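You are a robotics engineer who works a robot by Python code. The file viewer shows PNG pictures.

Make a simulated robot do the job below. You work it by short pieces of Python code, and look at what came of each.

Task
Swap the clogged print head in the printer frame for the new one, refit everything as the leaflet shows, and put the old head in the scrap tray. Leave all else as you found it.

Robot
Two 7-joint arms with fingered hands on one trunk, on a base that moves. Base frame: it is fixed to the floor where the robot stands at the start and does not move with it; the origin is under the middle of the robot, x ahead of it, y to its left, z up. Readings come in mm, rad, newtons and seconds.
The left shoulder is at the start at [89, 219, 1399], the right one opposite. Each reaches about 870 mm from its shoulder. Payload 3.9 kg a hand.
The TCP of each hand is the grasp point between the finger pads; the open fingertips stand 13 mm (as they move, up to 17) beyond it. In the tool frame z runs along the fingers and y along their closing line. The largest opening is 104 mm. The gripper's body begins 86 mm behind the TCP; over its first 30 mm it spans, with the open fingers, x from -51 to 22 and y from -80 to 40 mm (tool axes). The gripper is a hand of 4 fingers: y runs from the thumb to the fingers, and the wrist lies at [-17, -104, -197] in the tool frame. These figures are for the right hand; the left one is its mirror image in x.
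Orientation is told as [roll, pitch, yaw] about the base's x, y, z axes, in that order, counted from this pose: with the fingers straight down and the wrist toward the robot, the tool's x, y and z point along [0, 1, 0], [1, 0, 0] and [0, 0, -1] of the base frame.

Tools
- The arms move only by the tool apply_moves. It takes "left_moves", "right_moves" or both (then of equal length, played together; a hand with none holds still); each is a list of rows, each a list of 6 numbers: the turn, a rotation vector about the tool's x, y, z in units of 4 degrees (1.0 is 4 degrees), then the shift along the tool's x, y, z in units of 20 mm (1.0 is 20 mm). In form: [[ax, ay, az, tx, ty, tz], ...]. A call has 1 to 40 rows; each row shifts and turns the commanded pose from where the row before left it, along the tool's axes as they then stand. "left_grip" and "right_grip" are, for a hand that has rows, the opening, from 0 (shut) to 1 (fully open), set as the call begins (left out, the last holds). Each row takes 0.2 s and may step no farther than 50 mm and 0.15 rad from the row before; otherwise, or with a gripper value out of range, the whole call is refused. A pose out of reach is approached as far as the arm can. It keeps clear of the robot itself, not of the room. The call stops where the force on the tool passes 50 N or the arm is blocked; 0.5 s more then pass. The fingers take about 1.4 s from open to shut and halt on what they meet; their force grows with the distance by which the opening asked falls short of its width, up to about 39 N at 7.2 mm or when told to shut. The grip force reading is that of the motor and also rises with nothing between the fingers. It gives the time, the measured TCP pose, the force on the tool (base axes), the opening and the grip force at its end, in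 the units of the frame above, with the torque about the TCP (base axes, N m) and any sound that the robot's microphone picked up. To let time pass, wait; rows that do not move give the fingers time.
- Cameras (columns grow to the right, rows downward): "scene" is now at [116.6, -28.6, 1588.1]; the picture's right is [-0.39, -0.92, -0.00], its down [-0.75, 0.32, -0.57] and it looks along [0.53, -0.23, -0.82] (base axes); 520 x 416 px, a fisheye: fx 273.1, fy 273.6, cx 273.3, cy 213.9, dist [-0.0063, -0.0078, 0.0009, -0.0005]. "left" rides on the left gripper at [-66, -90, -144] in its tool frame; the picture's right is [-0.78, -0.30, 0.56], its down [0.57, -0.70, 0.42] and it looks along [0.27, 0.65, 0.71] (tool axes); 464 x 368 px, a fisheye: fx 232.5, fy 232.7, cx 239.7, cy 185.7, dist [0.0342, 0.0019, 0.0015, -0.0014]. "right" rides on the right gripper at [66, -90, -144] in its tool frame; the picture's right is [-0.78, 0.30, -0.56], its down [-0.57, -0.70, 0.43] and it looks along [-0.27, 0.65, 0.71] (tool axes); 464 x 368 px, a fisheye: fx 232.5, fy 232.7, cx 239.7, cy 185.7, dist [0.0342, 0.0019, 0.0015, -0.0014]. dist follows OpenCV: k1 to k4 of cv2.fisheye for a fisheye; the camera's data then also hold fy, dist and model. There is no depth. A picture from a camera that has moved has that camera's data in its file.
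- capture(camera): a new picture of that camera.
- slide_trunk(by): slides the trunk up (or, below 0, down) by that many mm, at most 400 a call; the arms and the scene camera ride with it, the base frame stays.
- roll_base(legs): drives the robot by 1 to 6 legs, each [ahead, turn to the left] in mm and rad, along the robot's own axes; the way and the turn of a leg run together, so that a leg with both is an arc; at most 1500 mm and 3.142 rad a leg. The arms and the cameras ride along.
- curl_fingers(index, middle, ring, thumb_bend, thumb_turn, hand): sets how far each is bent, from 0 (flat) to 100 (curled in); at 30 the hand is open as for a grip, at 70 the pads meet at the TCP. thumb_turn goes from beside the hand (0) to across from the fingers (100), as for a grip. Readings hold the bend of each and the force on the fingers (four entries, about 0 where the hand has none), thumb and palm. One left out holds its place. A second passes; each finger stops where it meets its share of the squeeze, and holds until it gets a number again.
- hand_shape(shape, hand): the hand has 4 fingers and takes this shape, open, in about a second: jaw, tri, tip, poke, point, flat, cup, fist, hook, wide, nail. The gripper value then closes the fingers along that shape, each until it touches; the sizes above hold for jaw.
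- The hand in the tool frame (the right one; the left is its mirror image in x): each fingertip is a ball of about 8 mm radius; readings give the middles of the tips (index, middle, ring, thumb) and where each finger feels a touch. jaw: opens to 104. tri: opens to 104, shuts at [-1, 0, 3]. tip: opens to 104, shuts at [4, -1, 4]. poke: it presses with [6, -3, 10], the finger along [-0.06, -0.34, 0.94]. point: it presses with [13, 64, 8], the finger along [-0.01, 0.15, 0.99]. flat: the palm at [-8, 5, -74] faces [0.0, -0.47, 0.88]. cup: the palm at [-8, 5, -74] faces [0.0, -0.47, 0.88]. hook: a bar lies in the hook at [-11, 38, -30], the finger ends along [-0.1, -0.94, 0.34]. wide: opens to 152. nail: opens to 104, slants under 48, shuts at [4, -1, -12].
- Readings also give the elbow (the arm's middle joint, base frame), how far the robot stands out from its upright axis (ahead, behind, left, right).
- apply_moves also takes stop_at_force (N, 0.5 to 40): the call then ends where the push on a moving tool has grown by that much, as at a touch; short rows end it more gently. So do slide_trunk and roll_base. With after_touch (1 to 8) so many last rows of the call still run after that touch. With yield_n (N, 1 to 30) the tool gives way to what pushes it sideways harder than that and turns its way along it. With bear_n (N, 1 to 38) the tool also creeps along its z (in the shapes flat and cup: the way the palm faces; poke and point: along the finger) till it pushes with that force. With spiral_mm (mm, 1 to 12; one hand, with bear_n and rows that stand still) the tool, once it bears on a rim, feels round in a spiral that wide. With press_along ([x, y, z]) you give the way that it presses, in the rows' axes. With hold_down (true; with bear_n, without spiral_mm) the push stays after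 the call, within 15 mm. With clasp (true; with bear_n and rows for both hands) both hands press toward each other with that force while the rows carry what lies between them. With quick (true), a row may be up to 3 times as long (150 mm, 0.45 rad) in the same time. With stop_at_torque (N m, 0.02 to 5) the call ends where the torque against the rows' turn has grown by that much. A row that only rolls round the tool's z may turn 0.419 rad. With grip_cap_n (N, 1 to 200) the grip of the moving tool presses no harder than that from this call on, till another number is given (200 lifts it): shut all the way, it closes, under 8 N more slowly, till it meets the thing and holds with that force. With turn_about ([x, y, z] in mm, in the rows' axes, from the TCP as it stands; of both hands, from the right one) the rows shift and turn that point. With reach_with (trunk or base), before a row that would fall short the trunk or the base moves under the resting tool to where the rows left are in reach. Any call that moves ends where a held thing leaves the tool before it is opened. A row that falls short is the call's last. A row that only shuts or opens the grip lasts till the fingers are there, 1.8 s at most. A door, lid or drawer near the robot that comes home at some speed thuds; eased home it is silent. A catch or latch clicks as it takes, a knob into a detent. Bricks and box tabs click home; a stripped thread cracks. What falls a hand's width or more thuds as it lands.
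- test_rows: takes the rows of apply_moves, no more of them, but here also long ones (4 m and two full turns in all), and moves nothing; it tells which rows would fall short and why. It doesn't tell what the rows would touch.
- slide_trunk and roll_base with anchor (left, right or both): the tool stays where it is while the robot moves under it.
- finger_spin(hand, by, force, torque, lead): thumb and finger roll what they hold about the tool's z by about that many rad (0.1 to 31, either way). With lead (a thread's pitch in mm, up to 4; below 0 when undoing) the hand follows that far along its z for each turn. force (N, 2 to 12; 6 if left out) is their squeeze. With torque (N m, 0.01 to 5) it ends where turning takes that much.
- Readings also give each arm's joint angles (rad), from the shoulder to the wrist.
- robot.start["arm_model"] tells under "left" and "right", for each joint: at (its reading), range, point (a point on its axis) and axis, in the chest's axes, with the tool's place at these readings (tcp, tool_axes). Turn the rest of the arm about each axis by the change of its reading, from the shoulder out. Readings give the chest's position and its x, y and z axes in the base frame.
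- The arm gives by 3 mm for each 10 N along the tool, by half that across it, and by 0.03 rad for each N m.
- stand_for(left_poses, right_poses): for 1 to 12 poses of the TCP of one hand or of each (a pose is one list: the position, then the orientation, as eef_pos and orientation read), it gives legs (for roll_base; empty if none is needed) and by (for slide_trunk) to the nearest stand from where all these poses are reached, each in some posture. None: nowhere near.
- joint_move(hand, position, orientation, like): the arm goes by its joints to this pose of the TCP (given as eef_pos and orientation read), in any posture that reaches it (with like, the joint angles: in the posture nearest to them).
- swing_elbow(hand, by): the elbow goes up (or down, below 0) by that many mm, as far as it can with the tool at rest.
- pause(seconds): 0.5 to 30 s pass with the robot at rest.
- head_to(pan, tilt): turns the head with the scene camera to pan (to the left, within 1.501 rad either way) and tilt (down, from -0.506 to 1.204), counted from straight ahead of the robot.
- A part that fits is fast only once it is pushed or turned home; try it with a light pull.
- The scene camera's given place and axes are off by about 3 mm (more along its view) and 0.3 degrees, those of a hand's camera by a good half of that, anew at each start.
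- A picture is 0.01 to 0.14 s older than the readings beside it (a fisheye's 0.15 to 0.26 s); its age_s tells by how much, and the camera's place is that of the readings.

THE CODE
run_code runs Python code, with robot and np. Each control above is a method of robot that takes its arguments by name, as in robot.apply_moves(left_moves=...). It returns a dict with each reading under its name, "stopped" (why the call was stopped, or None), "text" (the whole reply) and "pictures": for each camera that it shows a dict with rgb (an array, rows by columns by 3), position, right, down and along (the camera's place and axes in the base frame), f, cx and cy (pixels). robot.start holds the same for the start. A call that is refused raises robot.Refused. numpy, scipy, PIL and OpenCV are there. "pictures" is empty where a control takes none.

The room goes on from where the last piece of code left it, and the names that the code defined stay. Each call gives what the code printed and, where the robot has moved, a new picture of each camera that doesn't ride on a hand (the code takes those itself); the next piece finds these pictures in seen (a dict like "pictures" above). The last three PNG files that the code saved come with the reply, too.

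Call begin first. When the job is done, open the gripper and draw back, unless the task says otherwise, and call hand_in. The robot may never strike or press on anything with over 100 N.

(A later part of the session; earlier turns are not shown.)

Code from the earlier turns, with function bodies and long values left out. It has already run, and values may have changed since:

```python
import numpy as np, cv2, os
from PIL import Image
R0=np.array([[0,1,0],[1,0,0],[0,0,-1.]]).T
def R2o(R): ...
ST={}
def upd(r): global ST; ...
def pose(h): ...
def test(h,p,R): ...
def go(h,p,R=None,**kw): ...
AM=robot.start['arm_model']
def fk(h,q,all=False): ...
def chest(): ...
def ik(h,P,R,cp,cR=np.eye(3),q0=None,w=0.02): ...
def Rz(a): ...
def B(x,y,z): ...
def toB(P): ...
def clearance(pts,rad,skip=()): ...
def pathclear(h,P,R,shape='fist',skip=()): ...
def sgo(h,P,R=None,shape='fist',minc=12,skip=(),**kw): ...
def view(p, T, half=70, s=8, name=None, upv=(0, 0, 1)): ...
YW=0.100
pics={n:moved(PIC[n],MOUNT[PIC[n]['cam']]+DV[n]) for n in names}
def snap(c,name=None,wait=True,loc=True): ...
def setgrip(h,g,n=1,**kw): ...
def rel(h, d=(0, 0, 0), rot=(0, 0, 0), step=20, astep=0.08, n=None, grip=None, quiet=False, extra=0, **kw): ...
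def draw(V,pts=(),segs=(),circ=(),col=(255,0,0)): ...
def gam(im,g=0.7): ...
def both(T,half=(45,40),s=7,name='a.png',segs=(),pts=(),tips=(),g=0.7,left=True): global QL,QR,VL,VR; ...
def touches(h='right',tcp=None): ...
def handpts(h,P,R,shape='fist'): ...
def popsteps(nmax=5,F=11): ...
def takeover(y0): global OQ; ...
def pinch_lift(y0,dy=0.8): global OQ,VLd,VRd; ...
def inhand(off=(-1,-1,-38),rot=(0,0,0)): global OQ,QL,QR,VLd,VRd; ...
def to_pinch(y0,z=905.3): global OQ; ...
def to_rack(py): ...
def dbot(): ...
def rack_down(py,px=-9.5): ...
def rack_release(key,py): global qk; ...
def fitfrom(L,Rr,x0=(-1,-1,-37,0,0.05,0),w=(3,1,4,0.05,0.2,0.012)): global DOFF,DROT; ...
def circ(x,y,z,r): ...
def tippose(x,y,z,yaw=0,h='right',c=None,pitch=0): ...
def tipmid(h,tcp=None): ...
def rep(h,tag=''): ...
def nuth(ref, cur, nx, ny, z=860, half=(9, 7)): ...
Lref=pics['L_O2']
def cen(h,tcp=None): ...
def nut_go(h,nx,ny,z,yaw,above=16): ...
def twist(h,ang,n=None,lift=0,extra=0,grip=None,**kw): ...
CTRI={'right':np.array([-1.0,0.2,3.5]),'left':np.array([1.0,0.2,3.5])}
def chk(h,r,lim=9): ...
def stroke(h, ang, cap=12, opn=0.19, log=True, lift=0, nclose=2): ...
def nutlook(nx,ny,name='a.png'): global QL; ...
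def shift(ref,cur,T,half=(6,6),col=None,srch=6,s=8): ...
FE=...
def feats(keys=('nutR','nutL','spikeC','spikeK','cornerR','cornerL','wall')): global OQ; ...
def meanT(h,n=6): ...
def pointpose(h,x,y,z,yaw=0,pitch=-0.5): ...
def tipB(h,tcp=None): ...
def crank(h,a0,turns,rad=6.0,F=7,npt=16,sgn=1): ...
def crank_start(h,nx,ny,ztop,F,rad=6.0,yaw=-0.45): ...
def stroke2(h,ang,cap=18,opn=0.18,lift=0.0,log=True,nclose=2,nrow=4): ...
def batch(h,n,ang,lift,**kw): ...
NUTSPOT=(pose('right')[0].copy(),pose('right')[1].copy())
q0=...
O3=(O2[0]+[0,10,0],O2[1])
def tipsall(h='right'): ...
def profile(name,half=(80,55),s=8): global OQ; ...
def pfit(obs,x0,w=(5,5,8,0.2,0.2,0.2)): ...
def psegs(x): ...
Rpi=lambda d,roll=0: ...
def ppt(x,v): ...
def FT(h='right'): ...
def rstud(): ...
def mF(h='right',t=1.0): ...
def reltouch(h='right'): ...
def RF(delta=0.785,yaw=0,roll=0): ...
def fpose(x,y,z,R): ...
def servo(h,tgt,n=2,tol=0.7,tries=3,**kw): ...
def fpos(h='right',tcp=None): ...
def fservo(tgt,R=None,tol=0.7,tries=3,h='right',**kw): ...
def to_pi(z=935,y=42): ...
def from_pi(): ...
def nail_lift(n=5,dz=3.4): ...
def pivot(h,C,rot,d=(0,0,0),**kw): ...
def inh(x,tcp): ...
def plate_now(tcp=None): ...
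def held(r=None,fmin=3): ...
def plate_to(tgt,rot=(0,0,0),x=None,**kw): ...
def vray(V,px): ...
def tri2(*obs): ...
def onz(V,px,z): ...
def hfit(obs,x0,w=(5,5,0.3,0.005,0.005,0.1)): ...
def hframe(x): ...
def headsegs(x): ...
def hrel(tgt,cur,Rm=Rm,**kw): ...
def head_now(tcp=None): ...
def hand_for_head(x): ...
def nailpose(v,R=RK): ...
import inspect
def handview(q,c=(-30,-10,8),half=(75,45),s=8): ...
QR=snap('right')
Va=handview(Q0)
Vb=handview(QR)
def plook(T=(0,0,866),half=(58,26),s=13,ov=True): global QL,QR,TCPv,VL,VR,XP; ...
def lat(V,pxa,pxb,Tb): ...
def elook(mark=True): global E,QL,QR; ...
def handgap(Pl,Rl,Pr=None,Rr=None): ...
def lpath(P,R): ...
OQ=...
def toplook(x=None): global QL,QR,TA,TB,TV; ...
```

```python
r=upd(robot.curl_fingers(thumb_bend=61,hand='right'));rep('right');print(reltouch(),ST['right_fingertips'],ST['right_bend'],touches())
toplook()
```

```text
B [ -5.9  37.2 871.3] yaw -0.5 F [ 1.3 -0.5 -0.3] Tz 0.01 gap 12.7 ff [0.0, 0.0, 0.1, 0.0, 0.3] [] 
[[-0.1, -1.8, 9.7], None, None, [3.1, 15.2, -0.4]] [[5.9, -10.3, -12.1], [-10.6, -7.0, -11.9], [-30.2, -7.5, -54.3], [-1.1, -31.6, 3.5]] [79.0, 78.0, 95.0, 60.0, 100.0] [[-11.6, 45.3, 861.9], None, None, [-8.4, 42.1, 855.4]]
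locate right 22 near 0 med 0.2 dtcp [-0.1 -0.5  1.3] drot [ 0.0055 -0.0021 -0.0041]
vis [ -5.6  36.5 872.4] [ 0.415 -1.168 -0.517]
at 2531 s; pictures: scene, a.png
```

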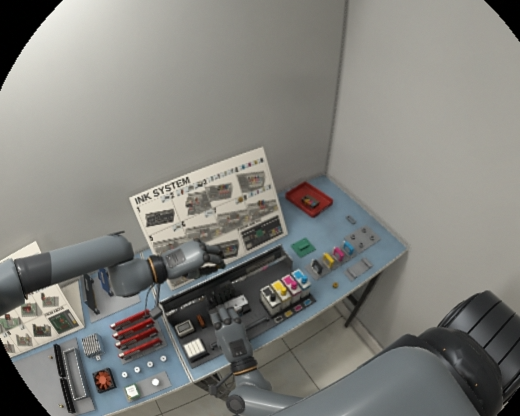

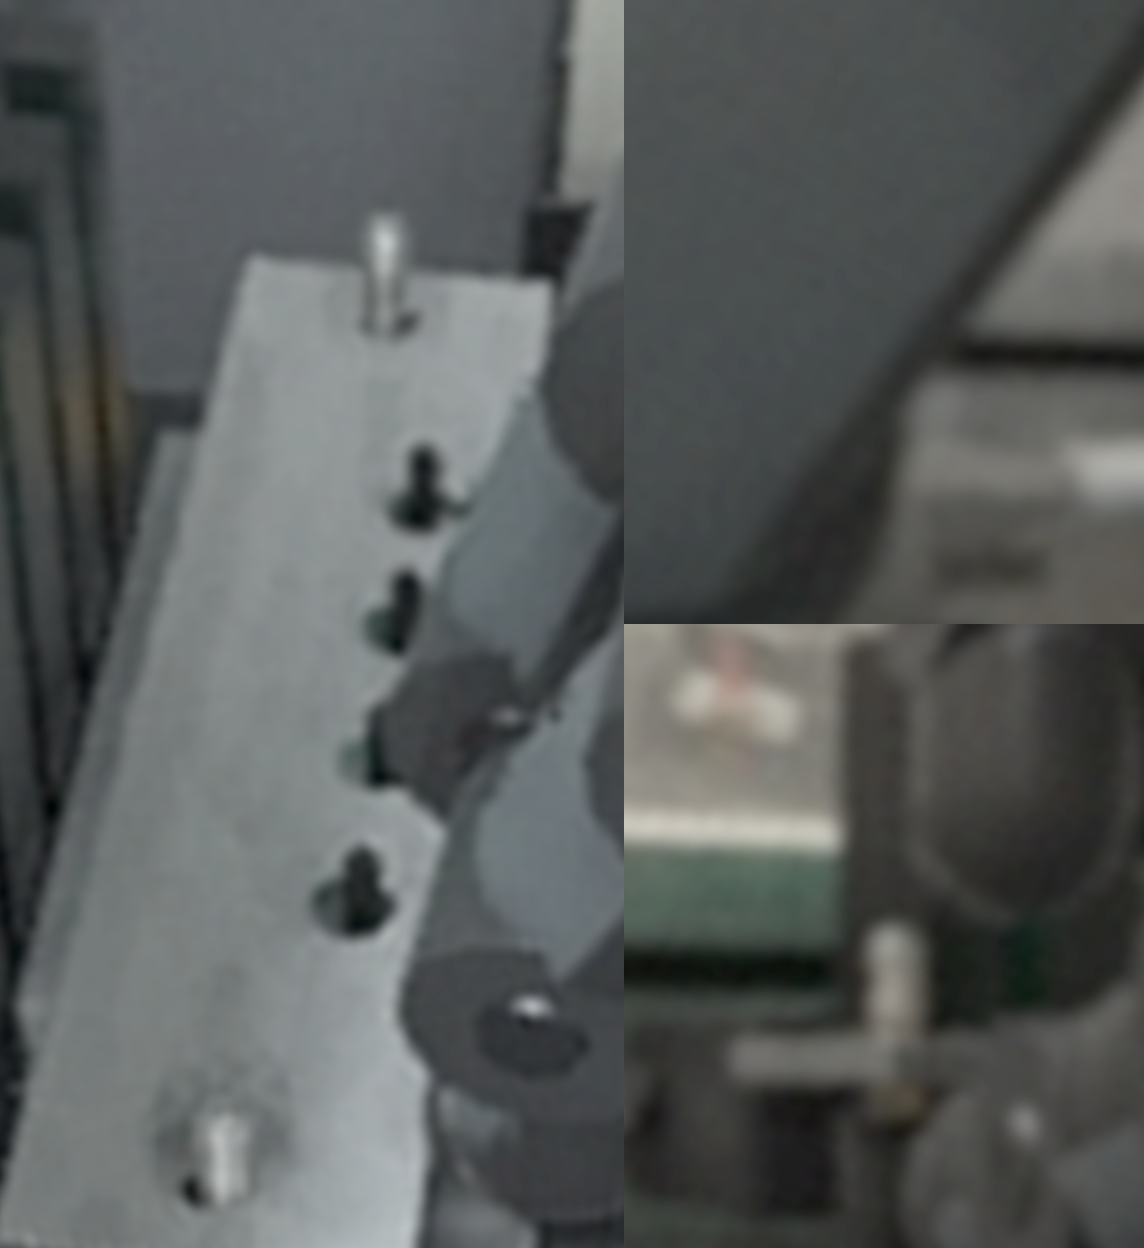

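```python
print(tipsall())
r=rel('right',(-8,0.5,0),n=6,extra=0,stop_at_force=4,quiet=True); rep('right')
r=rel('right',(-12,1,2),n=5,extra=1,stop_at_force=4,quiet=True); rep('right');print(tipsall())
toplook(np.array([0.6,-0.1,850.7,0,0,0]))
```

```text
[[-20.0, 45.6, 867.4], [-20.8, 28.8, 867.8], [-62.9, 12.4, 879.7], [-15.0, 41.5, 840.0]]
 B [-15.2  38.3 871.6] yaw -0.5 F [-3.4 -0.1 -0.7] Tz 0.04 gap 6.0 ff [0.1, 0.0, 0.0, 0.1, 2.2] [] 
 B [-25.9  39.2 873.3] yaw -0.5 F [-0.2  0.2  0.3] Tz -0.04 gap 4.5 ff [0.0, 0.1, 0.0, 0.0, 0.1] [] 
[[-40.0, 47.7, 869.1], [-40.7, 30.9, 869.5], [-82.8, 14.5, 881.3], [-29.6, 43.8, 852.9]]
locate right 22 near 0 med 0.18 dtcp [-0.7 -0.6 -0.3] drot [ 0.0058 -0.0006 -0.0041]
vis [-24.1  39.  874.6] [ 0.416 -1.167 -0.521]
at 2535 s; pictures: scene, a.png
```

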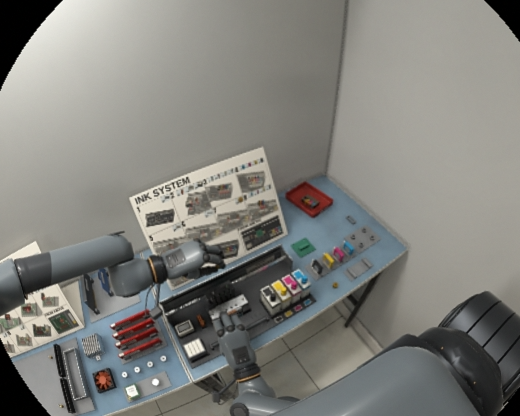

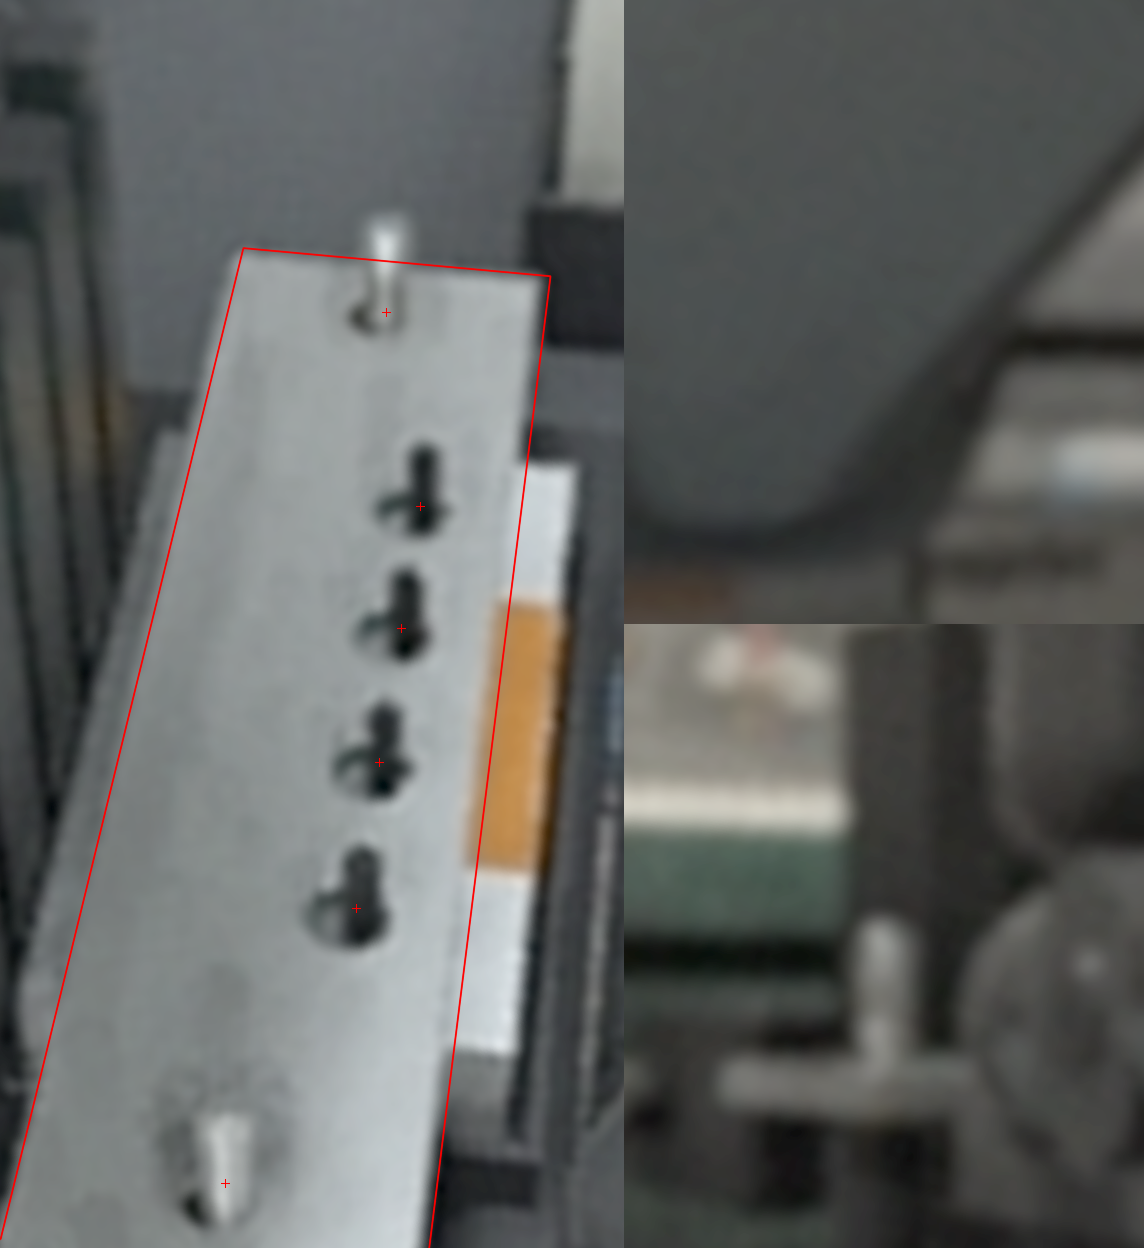

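```python
r=rel('right',(-8,0,5),n=3,quiet=True,stop_at_force=5)
r=rel('right',(0,0,40),step=8,quiet=True); rep('right')
pics['plate_refit_top']=snap('left');
print(CTRI,NUTSPOT,FE)
print(ST['left_fingertips'],ST['left_touch'],ST['left_bend'],ST['left_shape'])
```

```text
B [-35.6  39.2 919.3] yaw -0.5 F [-0.2 -0.3 -0.1] Tz 0.02 gap 4.2 ff [0.0, 0.1, 0.0, 0.1, 0.0] [] 
locate left 15 near 0 med 0.06 dtcp [-0.9 -1.4  1. ] drot [ 0.0014  0.0028 -0.0006]
{'right': array([-1. ,  0.2,  3.5]), 'left': array([1. , 0.2, 3.5])} (array([ 488.5, -371.8,  813.4]), array([[ 0.19964724,  0.97986546,  0.00215938],
       [ 0.97986733, -0.1996489 ,  0.00058057],
       [ 0.001     ,  0.002     , -0.9999975 ]])) {'nutR': ((1, -45, 858), (9, 8), 1), 'nutL': ((1, 45, 858), (9, 8), 1), 'spikeC': ((-4.7, -21, 853), (4, 5), 0), 'spikeK': ((-4.7, 21, 853), (4, 5), 0), 'cornerR': ((-13, -52, 850), (4, 4), 0), 'cornerL': ((-13, 52, 850), (5, 5), 0), 'wall': ((21, 30, 890), (8, 8), 0), 'label': ((-23, 0, 822), (12, 10), 0), 'tank': ((-12, -90, 884), (6, 6), 0)}
[[-7.9, 8.9, 3.8], [10.6, 9.5, 4.2], [30.3, -4.0, -63.8], [0.0, -12.6, 3.0]] [[-5.3, 7.1, 3.8], [6.7, 4.6, 3.9], None, [-0.2, -5.3, 2.7]] [69.0, 69.0, 100.0, 67.0, 100.0] tri
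at 2538 s; pictures: scene
```

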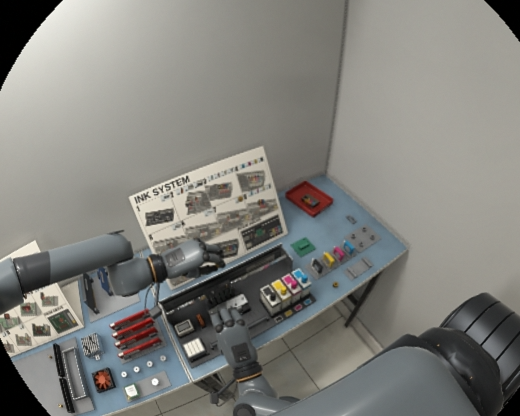

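```python
O3up=(O3[0]+[0,0,45],O3[1])
c=lpath(*O3up);print(c)
if c[0][1]>25 and c[1]>25:
    go('left',*O3up,step=12,astep=0.06,quiet=True);go('left',*O3,step=10,quiet=True);rep('left')
    feats(('spikeC','spikeK','cornerR','cornerL','wall','label'))
    a=view(Lref,B(0,0,850),(62,24),11);b=view(OQ,B(0,0,850),(62,24),11)
    Image.fromarray(np.vstack([gam(a['im'],0.7),gam(b['im'],0.7)])).save('a.png')
    pics['plate_refit_O3']=OQ
```

```text
(('carr', 65), 52)
 B [ 36.7 140.4 917.3] yaw -0.52 F [-0.2  0.  -1.1] Tz 0.01 gap 5.3 ff [4.6, 4.0, 0.0, 0.0, 6.0] [] 
locate left 57 near 1 med 0.08 dtcp [ 0.7 -1.7  0.3] drot [ 0.0027  0.0003 -0.0001]
{'spikeC': [0.14, 0.68], 'spikeK': [0.57, 0.93], 'cornerR': [-6.54, 0.3], 'cornerL': [0.89, 0.97], 'wall': [0.0, 0.99], 'label': [0.0, 0.95]}
at 2545 s; pictures: scene, a.png
```

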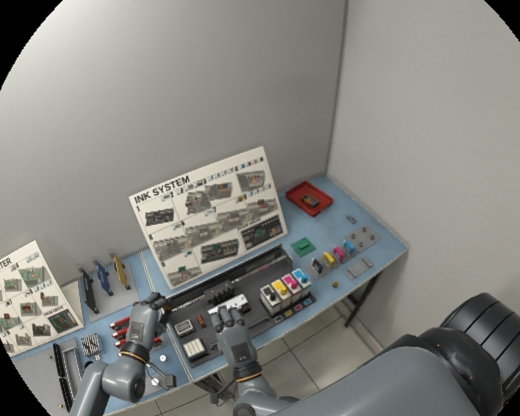

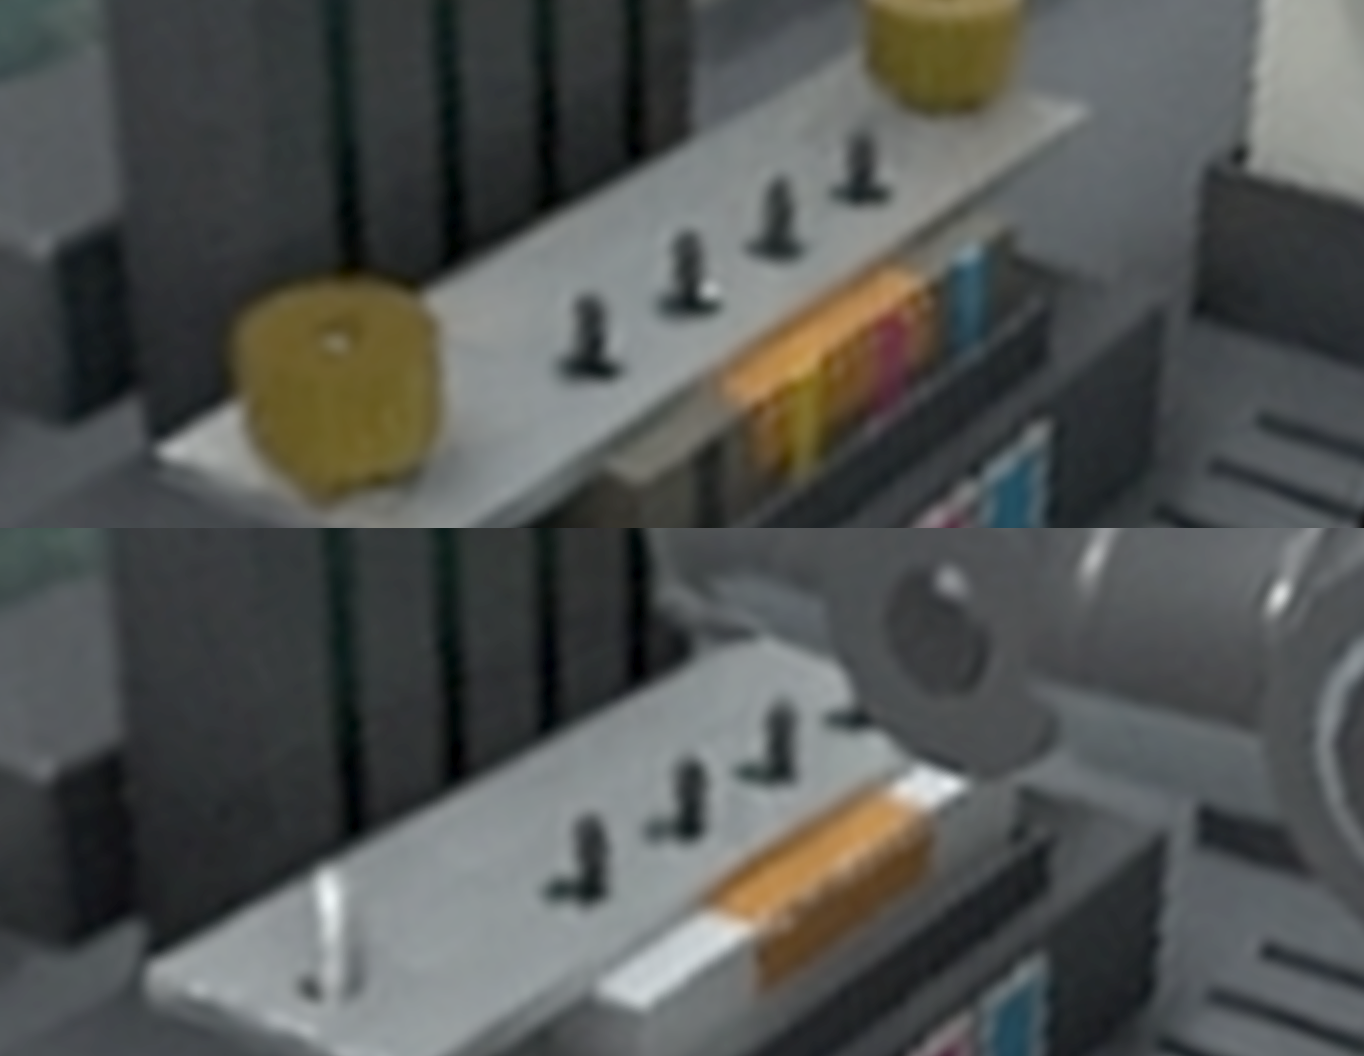

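```python
r=rel('right',(-5,-20,50),step=12,quiet=True);rep('right')
Pn,Rn=NUTSPOT;print(toB(Pn),R2o(Rn)-[0,0,YW])
sgo('right',B(-50,-120,985),RF(0.9,-0.3),quiet=True);rep('right')
upd(robot.hand_shape(shape='tri',hand='right'));setgrip('right',0.32,n=3)
sgo('right',Pn+[0,0,170],Rn,quiet=True);rep('right')
sgo('right',Pn+[0,0,45],Rn,quiet=True,stop_at_force=5,step=12);rep('right')
QR=snap('right');q0=pics['nut_bench']
print(toB(q0['tcp'][0]),toB(QR['tcp'][0]))
Cn=Pn+Rn@CTRI['right'];print(toB(Cn))
Va=view(q0,B(-84,-299,808),(40,34),9);Vb=view(QR,B(-84,-299,808),(40,34),9)
for V in(Va,Vb):V['im']=gam(V['im'],0.8);draw(V,[B(-84,-299,812.5)])
Image.fromarray(np.hstack([Va['im'],Vb['im']])).save('a.png')
```

```text
B [-39.5  19.8 970.3] yaw -0.5 F [ 0.7 -0.4  0. ] Tz 0.0 gap 4.2 ff [0.0, 0.0, 0.0, 0.1, 0.0] [] 
[ -85.87559491 -301.0005531   813.4       ] [ 0.001 -0.002 -0.301]
 B [ -50.9 -117.2  982.8] yaw -0.31 F [0.1 0.2 0. ] Tz -0.03 gap 4.2 ff [0.0, 0.0, 0.0, 0.0, 0.1] [] 
right hand would fall short: row 1, 2, 3, 4, 5 (row 1: joint 4, 5 at its end (1 is at the shoulder); short by 36.0 mm and 0.14 rad; another posture of the arm reaches the last pose; with reach_with the robot looks for a place from which the rows are in reach)
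Traceback (most recent call last):
  File "code361", line 5, in <module>
    sgo('right',Pn+[0,0,170],Rn,quiet=True);rep('right')
    ~~~^^^^^^^^^^^^^^^^^^^^^^^^^^^^^^^^^^^^
  File "code14", line 12, in sgo
    return go(h,np.asarray(P,float),R,**kw)
  File "code6", line 9, in go
    if not ok(h,p,R): raise RuntimeError('unreachable')
                      ^^^^^^^^^^^^^^^^^^^^^^^^^^^^^^^^^
RuntimeError: unreachable
at 2551 s; pictures: scene
```

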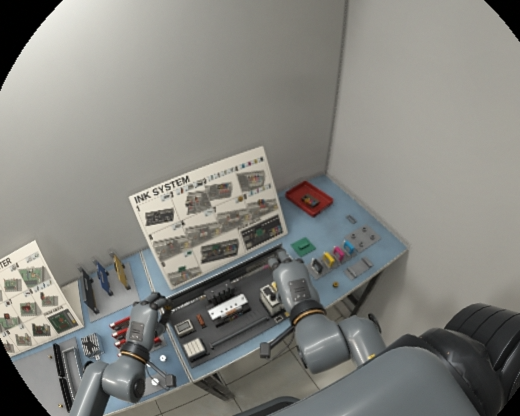

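```python
print(ST['right_joint angles'],ST['right_elbow'],AM['right']['range'],chest()[0])
cp,cR=chest()
for nm,(P,R) in {'here':pose('right'),'nut':(Pn,Rn),'nutup':(Pn+[0,0,170],Rn),'stud':tippose(1,-45,860,-0.6,'right',CTRI['right'])}.items():
    sols=[]
    rg=np.array(AM['right']['range'])
    rs=np.random.RandomState(0)
    for i in range(14):
        q,e,mg,pts=ik('right',P,R,cp,cR,q0=rs.uniform(rg[:,0],rg[:,1]) if i else None)
        if e<1 and not any(np.abs(q-s).max()<0.2 for s in sols): sols.append(q);print(nm,q.round(2),mg.min().round(2),pts[3].round())
print(pics['nut_bench'].keys())
```

```text
[-0.942, -0.035, -0.225, 2.515, 2.831, 0.297, -2.896] [-49.9, -181.4, 1091.3] [[-1.15192, 2.96706], [-0.40143, 2.56563], [-2.56563, 2.56563], [0.03491, 2.51327], [-2.86234, 2.86234], [-2.00713, 2.00713], [-3.00197, 3.00197]] [ 100.5    1.6 1288.4]
here [-0.94 -0.04 -0.22  2.51  2.86  0.29 -2.92] 0.0 [ -48. -176. 1092.]
here [-0.46  0.8  -0.74  2.31 -1.18 -1.04  1.63] 0.21 [  64. -409. 1092.]
nut [-0.34  1.35 -0.33  1.97 -2.7   0.63 -2.08] 0.17 [ 140. -501. 1216.]
nut [-0.24  1.44 -0.79  2.03 -0.18 -0.62  1.74] 0.49 [ 152. -505. 1229.]
nut [ 1.51 -0.18  2.54  1.99 -0.31 -1.14 -1.91] 0.03 [ 453. -114. 1234.]
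nutup [-0.8   1.33  0.5   2.24 -2.2   0.88 -2.46] 0.28 [  75. -497. 1261.]
nutup [ 0.16  2.2  -1.07  2.45 -0.04 -0.47  2.1 ] 0.06 [ 176. -469. 1440.]
nutup [ 0.42  2.14 -0.94  2.32 -2.28  0.49 -1.81] 0.19 [ 172. -476. 1429.]
nutup [-0.46  0.43  0.16  2.48  0.33 -1.4   0.32] 0.03 [  62. -340. 1045.]
nutup [ 2.04 -0.02  2.5   2.3  -0.79 -1.13 -1.92] 0.07 [ 449. -109. 1397.]
stud [-0.18  0.07 -0.36  2.1   2.69  1.45 -2.38] 0.17 [ 144. -230.  999.]
stud [ 1.52  0.71 -1.99  1.91 -2.36  1.27 -0.8 ] 0.5 [ 466. -309. 1309.]
stud [-0.09  0.19 -0.73  1.92 -0.52 -1.5   1.2 ] 0.51 [ 164. -255. 1000.]
dict_keys(['position', 'right', 'down', 'along', 'f', 'cx', 'cy', 'fy', 'dist', 'model', 'age_s', 'rgb', 'cam', 'hand', 'tips', 'dtcp', 'drot', 'nlm', 'tcp'])
at 2551 s; pictures: none, as the robot has not moved
```

```python
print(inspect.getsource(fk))
Pc,Rc=pose('right')
for tgt,R in [((-20,-200,1100),Rc),((0,-200,1120),RF(0.5,-0.3)),((0,-250,1150),RF(0.3,-0.3)),((20,-150,1150),RF(0.3,0)),((0,-300,1100),RF(0.4,-0.3))]:
    print(tgt,test('right',B(*tgt),R).split('\n')[0][:200], pathclear('right',B(*tgt),R))
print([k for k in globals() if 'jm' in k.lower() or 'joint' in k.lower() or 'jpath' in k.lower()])
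```

```text
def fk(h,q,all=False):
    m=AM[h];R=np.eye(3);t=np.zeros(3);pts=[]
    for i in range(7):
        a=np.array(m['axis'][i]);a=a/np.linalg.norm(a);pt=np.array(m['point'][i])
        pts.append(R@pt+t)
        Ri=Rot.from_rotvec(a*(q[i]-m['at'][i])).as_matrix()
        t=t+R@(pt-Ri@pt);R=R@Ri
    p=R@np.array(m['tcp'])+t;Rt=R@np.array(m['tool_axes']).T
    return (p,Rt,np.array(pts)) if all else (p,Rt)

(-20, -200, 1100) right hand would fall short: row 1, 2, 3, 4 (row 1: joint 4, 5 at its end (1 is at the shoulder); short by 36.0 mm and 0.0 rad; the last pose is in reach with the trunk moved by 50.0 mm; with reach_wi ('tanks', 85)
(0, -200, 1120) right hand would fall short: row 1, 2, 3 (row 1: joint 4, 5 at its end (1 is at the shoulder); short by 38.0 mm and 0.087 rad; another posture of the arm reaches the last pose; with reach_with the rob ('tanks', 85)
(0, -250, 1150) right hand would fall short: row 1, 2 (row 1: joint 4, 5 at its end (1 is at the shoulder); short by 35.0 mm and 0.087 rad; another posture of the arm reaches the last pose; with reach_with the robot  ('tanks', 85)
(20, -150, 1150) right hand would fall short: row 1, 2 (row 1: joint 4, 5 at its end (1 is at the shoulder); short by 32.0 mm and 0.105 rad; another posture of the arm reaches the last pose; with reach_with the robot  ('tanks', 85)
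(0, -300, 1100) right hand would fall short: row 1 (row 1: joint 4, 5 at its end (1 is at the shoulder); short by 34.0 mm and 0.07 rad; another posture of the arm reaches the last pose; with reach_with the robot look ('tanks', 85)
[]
at 2551 s; pictures: scene
```

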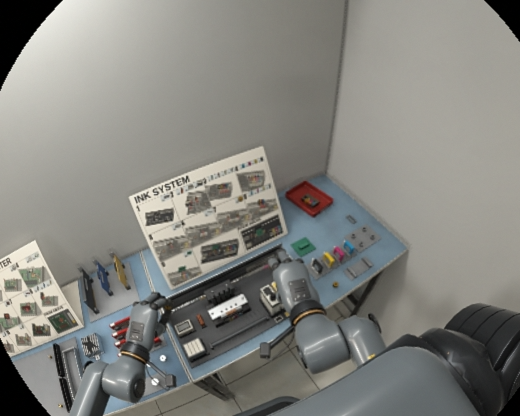

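```python
for tgt,R in [((30,-120,1000),Rc),((40,-120,1030),Rc),((60,-150,1060),Rc),((80,-150,1090),RF(0.6,-0.3)),((80,-200,1100),RF(0.4,-0.3)),((100,-150,1120),RF(0.5,0))]:
    print(tgt,test('right',B(*tgt),R).split('\n')[0][:160], pathclear('right',B(*tgt),R))
def jpath(h,q0,q1,n=25):
    cp,cR=chest();w=('',999);zs=[];g=999
    for s in np.linspace(0,1,n):
        p,Rt,pts=fk(h,np.array(q0)+(np.array(q1)-np.array(q0))*s,True);P=cp+cR@p;R=cR@Rt
        c=clearance(*handpts(h,P,R,'fist'));c2=clearance(np.vstack([P,cp+pts[3:]@cR.T]),np.array([25,60,55,55,55.]))
        for cc in(c,c2):
            if cc[1]<w[1]:w=cc
        g=min(g,handgap(*pose('left'),P,R) if h=='right' else handgap(P,R));zs.append(toB(P).round())
    return w,round(g),np.array(zs)[::4].tolist()
qa=ST['right_joint angles']
for P,R in [(B(-20,-150,1050),Rz(YW-0.3)@R0),(B(0,-200,1050),RF(1.2,-0.3))]:
  for q0 in ([1.5,0.9,-1.9,2.1,-2.3,1.0,-1.0],[-0.24,1.44,-0.79,2.03,-0.18,-0.62,1.74]):
    q,e,mg,pts=ik('right',P,R,cp,cR,q0=np.array(q0));print(q.round(2),round(e,1),mg.min().round(2),pts[3].round(),jpath('right',qa,q))
```

```text
(30, -120, 1000) every row is in reach ('tanks', 85)
(40, -120, 1030) every row is in reach ('tanks', 85)
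(60, -150, 1060) right hand would fall short: row 4 (row 4: joint 5 at its end (1 is at the shoulder); short by 3.0 mm and 0.0 rad; another posture of the arm reaches the last p ('tanks', 85)
(80, -150, 1090) every row is in reach ('tanks', 85)
(80, -200, 1100) every row is in reach ('tanks', 85)
(100, -150, 1120) every row is in reach ('tanks', 85)
[ 0.85  1.64 -0.89  2.38 -2.16  1.21 -1.8 ] 0.0 0.13 [ 264. -496. 1335.] (('tanks', 48), 146, [[-51.0, -116.0, 982.0], [2.0, -146.0, 1024.0], [31.0, -150.0, 1200.0], [-62.0, -34.0, 1360.0], [-209.0, 95.0, 1301.0], [-202.0, 60.0, 1093.0], [-20.0, -150.0, 1050.0]])
[-1.15  2.18  0.83  2.51  0.75 -1.01  1.79] 3.4 0.0 [ 260. -466. 1405.] (('tanks', 40), 159, [[-51.0, -116.0, 982.0], [-78.0, -152.0, 973.0], [-105.0, -158.0, 972.0], [-137.0, -170.0, 967.0], [-142.0, -198.0, 973.0], [-96.0, -208.0, 1001.0], [-17.0, -150.0, 1049.0]])
[ 2.22  1.61 -2.54  2.51 -2.81  1.06 -1.15] 0.3 0.0 [ 275. -463. 1436.] (('tanks', 49), 101, [[-51.0, -116.0, 982.0], [33.0, 0.0, 1123.0], [-38.0, 106.0, 1313.0], [-266.0, 182.0, 1341.0], [-393.0, 125.0, 1132.0], [-244.0, -50.0, 961.0], [0.0, -200.0, 1050.0]])
[-0.31  0.29 -0.25  2.51 -0.27 -1.24  0.51] 0.0 0.01 [ 104. -294. 1014.] (('tanks', 49), 156, [[-51.0, -116.0, 982.0], [-12.0, -107.0, 1041.0], [4.0, -63.0, 1074.0], [2.0, -29.0, 1061.0], [-1.0, -44.0, 1026.0], [1.0, -110.0, 1012.0], [0.0, -200.0, 1050.0]])
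at 2551 s; pictures: scene
```

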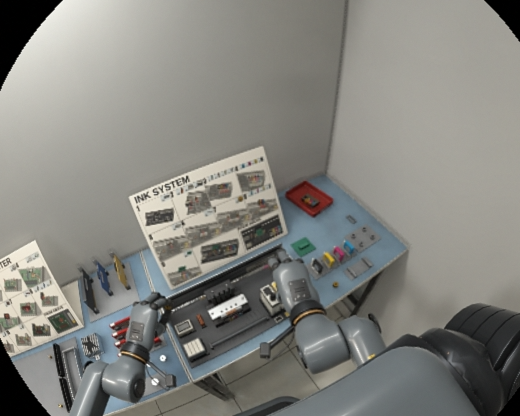

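```python
go('right',B(20,-125,1020),Rc,quiet=True);rep('right');qa=ST['right_joint angles'];print(qa)
cp,cR=chest();best=[]
for x in(20,50):
  for y in(-150,-220):
    for z in(1000,1030):
      for d in(0.7,0.9,1.1):
        P,R=B(x,y,z),RF(d,-0.3)
        q,e,mg,pts=ik('right',P,R,cp,cR,q0=np.array([-0.3,0.6,-0.6,2.2,-0.5,-1.0,1.2]))
        if e<1 and mg.min()>0.12 and q[5]<-0.4:
            w,g,zs=jpath('right',qa,q);best.append((w[1],g,x,y,z,d,q.round(2).tolist(),min(s[2] for s in zs),zs))
best.sort(key=lambda b:-b[0])
for b in best[:8]:print(b)
```

```text
B [  20.4 -124.1 1016.4] yaw -0.31 F [-0.7 -1.1 -0.6] Tz 0.0 gap 34.3 ff [0.1, 0.0, 0.0, 0.1, 0.1] [] 
[-0.557, 0.066, -0.175, 2.478, 2.768, 0.644, -2.763]
(86, 143, 50, -150, 1030, 1.1, [-0.19, 0.35, -0.45, 2.3, -0.51, -1.13, 0.79], 1009.0, [[19.0, -124.0, 1017.0], [56.0, -126.0, 1082.0], [68.0, -75.0, 1120.0], [63.0, -22.0, 1100.0], [56.0, -17.0, 1045.0], [54.0, -69.0, 1009.0], [50.0, -150.0, 1030.0]])
(86, 176, 50, -220, 1030, 1.1, [-0.24, 0.53, -0.27, 2.32, -0.29, -1.03, 0.81], 1009.0, [[19.0, -124.0, 1017.0], [53.0, -139.0, 1075.0], [64.0, -104.0, 1111.0], [61.0, -64.0, 1093.0], [55.0, -70.0, 1043.0], [52.0, -131.0, 1009.0], [50.0, -220.0, 1030.0]])
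(81, 147, 20, -150, 1030, 1.1, [-0.3, 0.35, -0.47, 2.38, -0.55, -1.1, 0.78], 1011.0, [[19.0, -124.0, 1017.0], [51.0, -128.0, 1081.0], [59.0, -80.0, 1120.0], [51.0, -27.0, 1101.0], [39.0, -22.0, 1047.0], [30.0, -72.0, 1011.0], [20.0, -150.0, 1030.0]])
(72, 153, 50, -150, 1030, 0.9, [-0.26, 0.49, -0.51, 2.24, -0.8, -0.92, 1.12], 993.0, [[19.0, -124.0, 1017.0], [52.0, -133.0, 1066.0], [64.0, -89.0, 1094.0], [58.0, -41.0, 1070.0], [49.0, -40.0, 1018.0], [48.0, -88.0, 993.0], [50.0, -150.0, 1030.0]])
(70, 176, 50, -220, 1030, 0.7, [-0.4, 0.6, -0.3, 2.12, -1.12, -0.61, 1.57], 992.0, [[19.0, -124.0, 1017.0], [44.0, -167.0, 1041.0], [56.0, -157.0, 1062.0], [56.0, -135.0, 1043.0], [49.0, -143.0, 1004.0], [47.0, -185.0, 992.0], [50.0, -220.0, 1030.0]])
(66, 176, 50, -220, 1030, 0.9, [-0.31, 0.73, -0.36, 2.24, -0.65, -0.83, 1.26], 989.0, [[19.0, -124.0, 1017.0], [48.0, -145.0, 1058.0], [58.0, -115.0, 1082.0], [52.0, -82.0, 1057.0], [43.0, -93.0, 1009.0], [43.0, -152.0, 989.0], [50.0, -220.0, 1030.0]])
(62, 155, 20, -150, 1030, 0.9, [-0.37, 0.53, -0.52, 2.31, -0.85, -0.91, 1.17], 992.0, [[19.0, -124.0, 1017.0], [47.0, -135.0, 1065.0], [54.0, -92.0, 1092.0], [44.0, -45.0, 1067.0], [29.0, -45.0, 1016.0], [22.0, -92.0, 992.0], [20.0, -150.0, 1030.0]])
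(57, 134, 50, -150, 1000, 1.1, [-0.21, 0.42, -0.48, 2.24, -0.55, -1.06, 0.91], 979.0, [[19.0, -124.0, 1017.0], [55.0, -126.0, 1072.0], [67.0, -76.0, 1102.0], [61.0, -23.0, 1076.0], [51.0, -19.0, 1017.0], [49.0, -72.0, 979.0], [50.0, -150.0, 1000.0]])
at 2553 s; pictures: scene
```

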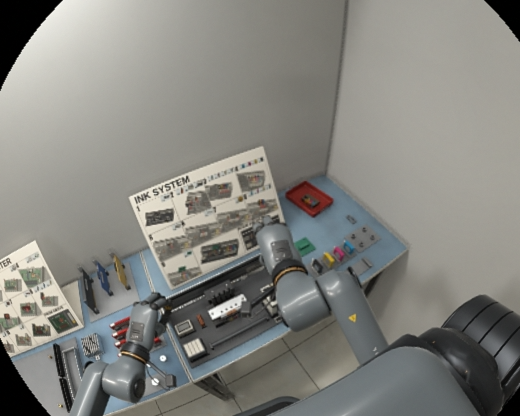

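```python
P,R=B(50,-220,1030),RF(1.1,-0.3)
r=upd(robot.joint_move(hand='right',position=[float(v) for v in P],orientation=[float(v) for v in R2o(R)],like=[-0.24,0.53,-0.27,2.32,-0.29,-1.03,0.81]))
rep('right');print(ST['right_joint angles'],ST['right_elbow'],chest()[0]);rep('left')
for P,R in [(B(-20,-290,950),Rn),(Pn+[0,0,90],Rn),(Pn+[0,0,45],Rn)]:
    print(test('right',P,R).split('\n')[0][:200],pathclear('right',P,R))
```

```text
B [  49.7 -220.9 1031.1] yaw -0.3 F [-0.  -0.1  0.1] Tz -0.03 gap 34.3 ff [0.0, 0.0, 0.0, 0.1, 0.1] [] 
[-0.241, 0.494, -0.262, 2.32, -0.284, -1.031, 0.763] [128.2, -352.3, 1031.7] [  99.8    0.1 1289.1]
 B [ 36.7 139.9 917.4] yaw -0.52 F [-0.2  0.5  0.1] Tz -0.04 gap 4.7 ff [5.0, 4.4, 0.1, 0.0, 6.7] [] 
every row is in reach ('tanks', 74)
every row is in reach ('tanks', 53)
every row is in reach ('tanks', 35)
at 2558 s; pictures: scene
```

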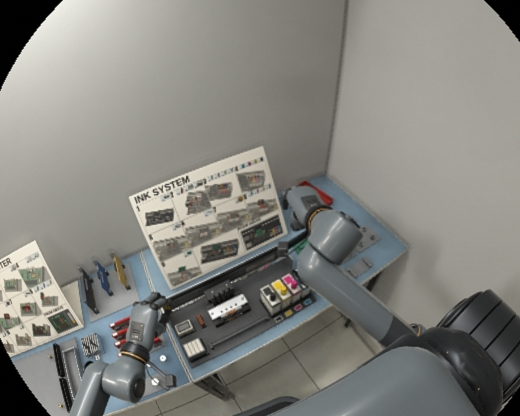

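```python
sgo('right',B(-50,-300,930),Rn,quiet=True);rep('right');print(ST['right_joint angles'])
sgo('right',Pn+[0,0,40],Rn,quiet=True,stop_at_force=5,step=12);rep('right');print(ST['right_joint angles'])
QR=snap('right');q0=pics['nut_bench']
print(toB(q0['tcp'][0]),toB(QR['tcp'][0]))
Cn=Pn+Rn@CTRI['right'];print(toB(Cn))
Va=view(q0,B(-84,-299,808),(40,34),9);Vb=view(QR,B(-84,-299,808),(40,34),9)
for V in(Va,Vb):V['im']=gam(V['im'],0.8);draw(V,[B(-84,-299,812.5)])
Image.fromarray(np.hstack([Va['im'],Vb['im']])).save('a.png')
```

```text
B [ -50.2 -299.9  927.8] yaw -0.3 F [-0.5  0.   0.1] Tz 0.0 gap 34.3 ff [0.0, 0.1, 0.0, 0.0, 0.0] [] 
[-0.442, 0.684, -0.021, 2.299, 0.298, -1.159, 0.581]
 B [ -84.6 -300.2  853.2] yaw -0.3 F [ 0.   0.1 -0.1] Tz 0.01 gap 34.3 ff [0.0, 0.1, 0.0, 0.0, 0.0] [] 
[-0.567, 0.597, -0.089, 2.183, 0.171, -0.932, 0.55]
locate right 8 near 2 med 0.19 dtcp [-0.9 -0.5  1. ] drot [-0.0015  0.0003 -0.0032]
[ -85.57678752 -300.30087921  832.94848975] [ -85.61888031 -299.48892604  854.14613905]
[ -85.97333759 -302.01362136  809.89940875]
at 2564 s; pictures: scene, a.png
```

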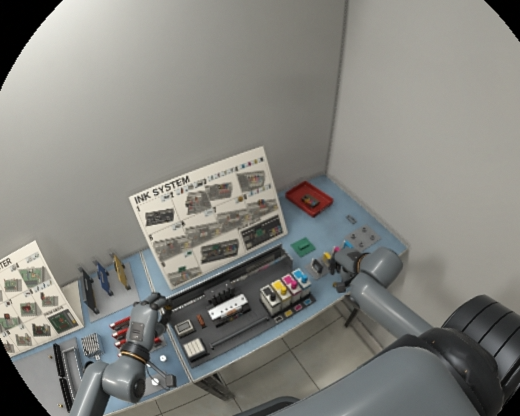

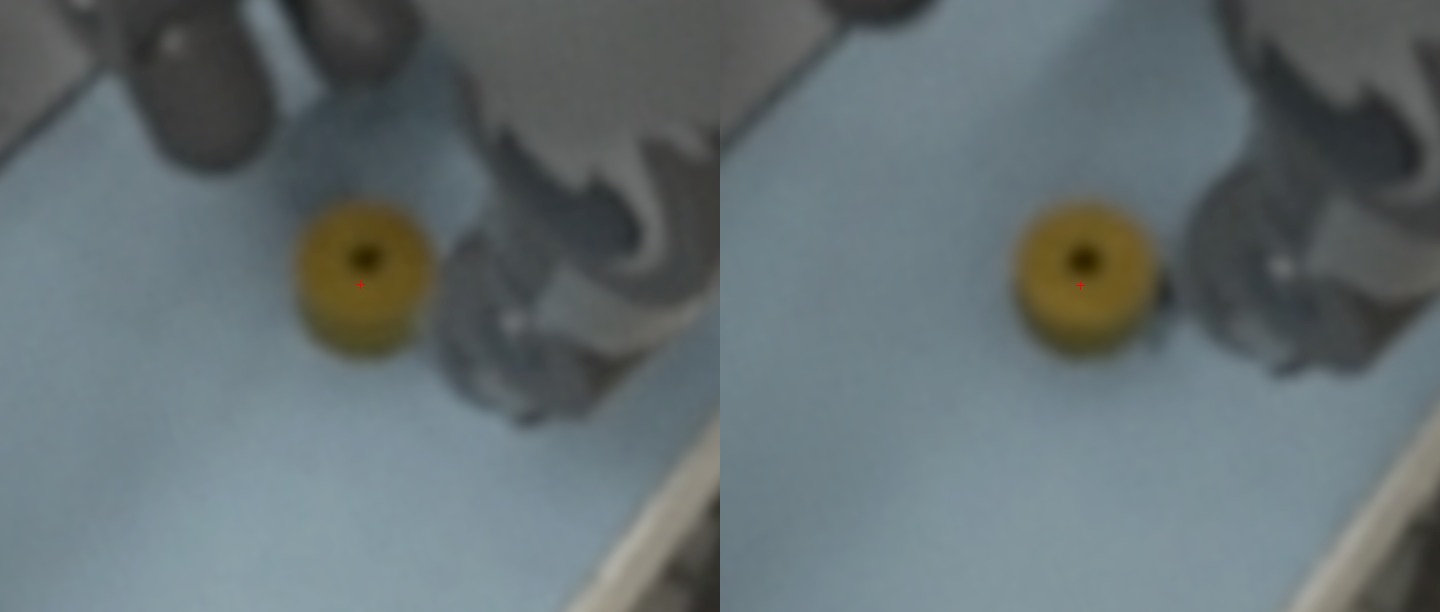

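```python
na=onz(Va,(365,258),812.5);nb=onz(Vb,(364,260),812.5);print(na,nb)
nx,ny=np.array(nb)[:2]
m=cen('right',QR['tcp']);print(m)
r=rel('right',(nx-m[0],ny-m[1],822-m[2]),n=5,stop_at_force=3,quiet=True,grip=0.24,extra=1);rep('right')
QR=snap('right');m=cen('right',QR['tcp']);print(m)
Vb=view(QR,B(nx,ny,812.5),(30,26),12);Vb['im']=gam(Vb['im'],0.8);draw(Vb,[B(nx,ny,812.5),B(m[0],m[1],812.5)],circ(nx,ny,812.5,8))
Image.fromarray(Vb['im']).save('a.png')
```

```text
[ -82.4 -302.   812.5] [ -82.4 -301.8  812.5]
[ -85.71960417 -300.50583217  850.6467453 ]
 B [ -80.7 -302.6  824.4] yaw -0.3 F [ 0.  -0.6 -0.7] Tz 0.0 gap 25.4 ff [0.1, 0.0, 0.0, 0.1, 0.0] [] 
locate right 5 near 2 med 0.11 dtcp [-0.9 -0.4 -0.3] drot [-0.0011  0.0017 -0.0041]
[ -81.25036373 -302.73450355  821.81509999]
at 2566 s; pictures: scene, a.png
```

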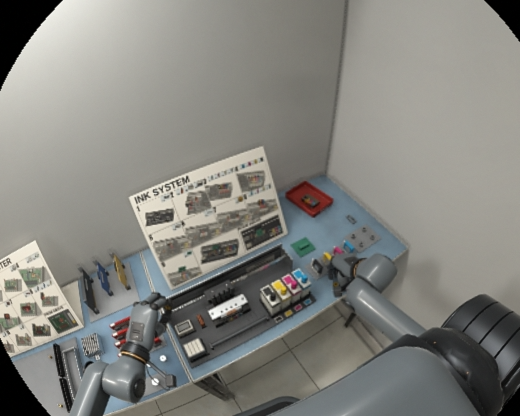

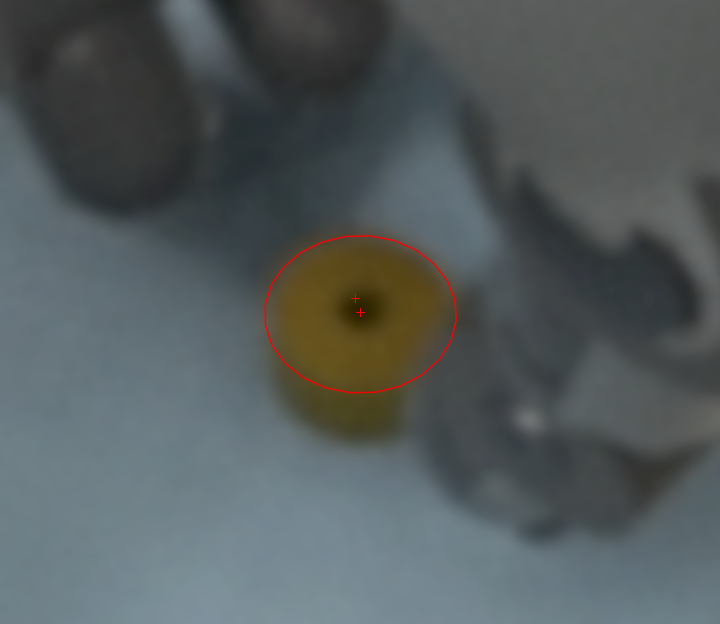

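```python
r=rel('right',(-0.9,0.7,811.0-m[2]),n=6,stop_at_force=3,quiet=True,extra=1);rep('right')
QR=snap('right');m=cen('right',QR['tcp']);print(m)
r=setgrip('right',0.0,n=6,grip_cap_n=12);rep('right');print(ST['right_fingertips'],ST['right_touch'])
QR=snap('right');m=cen('right',QR['tcp']);print(m)
Vb=view(QR,B(nx,ny,812.5),(30,26),12);Vb['im']=gam(Vb['im'],0.8);draw(Vb,[B(m[0],m[1],812.5)])
Image.fromarray(Vb['im']).save('a.png');RNUT_on_bench=QR
```

```text
B [ -82.8 -300.8  814.5] yaw -0.3 F [ 0.1 -0.5  0.1] Tz 0.03 gap 25.4 ff [0.0, 0.0, 0.0, 0.1, 0.1] [] 
locate right 3 near 1 med 0.04 dtcp [-1.8  0.6  0.1] drot [ 0.0006  0.0004 -0.0039]
[ -83.44294544 -302.22723387  811.81165155]
 B [ -82.9 -300.9  814.5] yaw -0.3 F [ 0.1 -1.1  0. ] Tz 0.01 gap 3.0 ff [6.0, 3.9, 0.0, 0.1, 9.0] [] 
[[8.3, 8.9, 5.7], [-10.7, 8.9, 3.5], [-30.2, -6.4, -62.7], [-0.7, -12.7, 3.2]] [[4.2, 4.7, 4.1], [-7.5, 5.4, 4.1], None, [-0.7, -7.5, 3.2]]
locate right 3 near 1 med 0.05 dtcp [-1.7  0.6  0.2] drot [ 0.0006  0.0004 -0.0039]
[ -83.37269405 -302.24773297  811.83819765]
at 2571 s; pictures: scene, a.png
```

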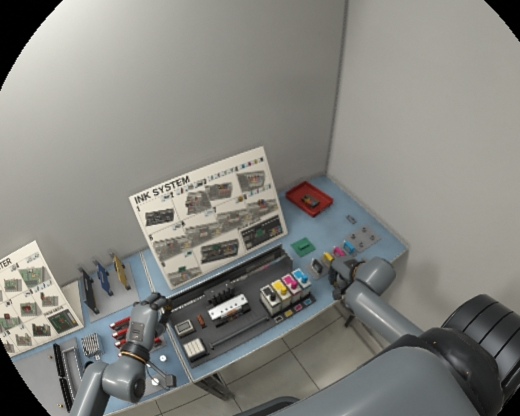

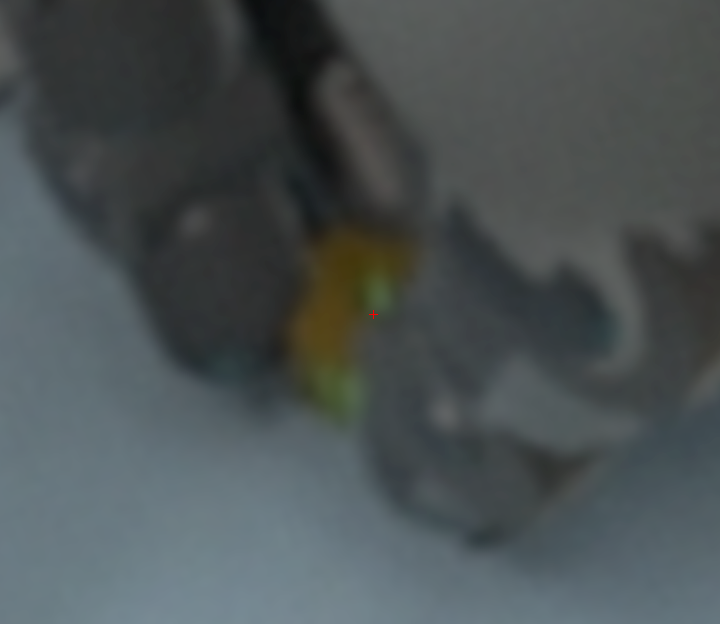

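```python
r=rel('right',(0,0,12),n=4,quiet=True,extra=1);held(r);rep('right');print(ST['right_fingertips'],ST['right_touch'])
r=sgo('right',B(-70,-300,955),Rn,quiet=True,step=15);held(r)
P,R=tippose(1,-45,950,-0.3,'right',CTRI['right'])
r=sgo('right',P,R,quiet=True,step=15);held(r);rep('right')
P,R=tippose(0.6,-45,892,-0.3,'right',CTRI['right'])
print(pathclear('right',P,R),pathclear('right',P,R,skip=('carr',)))
r=go('right',P,R,quiet=True,step=8,stop_at_force=4);held(r);rep('right');print(ST['right_joint angles'],ST['right_elbow'],ST['right_fingertips'],ST['right_touch'])
OQ=snap('left')
P,R=both(B(1,-45,872),(36,36),10,pts=[B(0.6,-45,861)]);print(cen('right',(P,R)))
```

```text
B [ -81.3 -302.5  827.7] yaw -0.3 F [ 0.1 -0.4 -0.4] Tz 0.01 gap 3.5 ff [6.3, 4.1, 0.0, 0.0, 9.4] [] 
[[7.5, 10.0, 5.6], [-10.7, 8.9, 3.5], [-29.6, -5.6, -63.8], [-0.7, -12.7, 3.2]] [[4.1, 6.3, 3.9], [-6.3, 5.3, 3.1], None, [-0.8, -6.6, 3.1]]
 B [  0.4 -47.  951.4] yaw -0.29 F [-0.5 -1.   0.7] Tz 0.01 gap 3.7 ff [7.6, 4.8, 0.0, 0.1, 10.1] [] 
('carr', 6) ('tanks', 16)
 B [  0.  -41.9 895.9] yaw -0.3 F [-0.   0.5 -0.9] Tz 0.0 gap 3.7 ff [7.9, 5.8, 0.0, 0.0, 10.9] [] 
[-0.03, 0.387, -0.771, 2.101, -0.3, -1.468, 1.026] [181.3, -311.9, 1014.7] [[8.0, 9.2, 3.9], [-10.1, 9.1, 4.4], [-30.0, -3.7, -63.5], [-0.7, -12.7, 3.2]] [[3.7, 4.8, 3.5], [-7.5, 5.2, 4.2], None, [-0.1, -6.9, 2.8]]
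locate left 54 near 1 med 0.09 dtcp [ 1.  -1.7  0.3] drot [ 0.0026  0.0005 -0.    ]
locate right 53 near 1 med 0.2 dtcp [-1.2 -1.9  1.4] drot [-0.0038  0.005  -0.0033]
vis tcp B [ -0.05 -42.5  897.54] ori [-0.0097  0.0102 -0.3018]
[ -0.1958122  -43.53562774 894.04312934]
at 2582 s; pictures: scene, a.png
```

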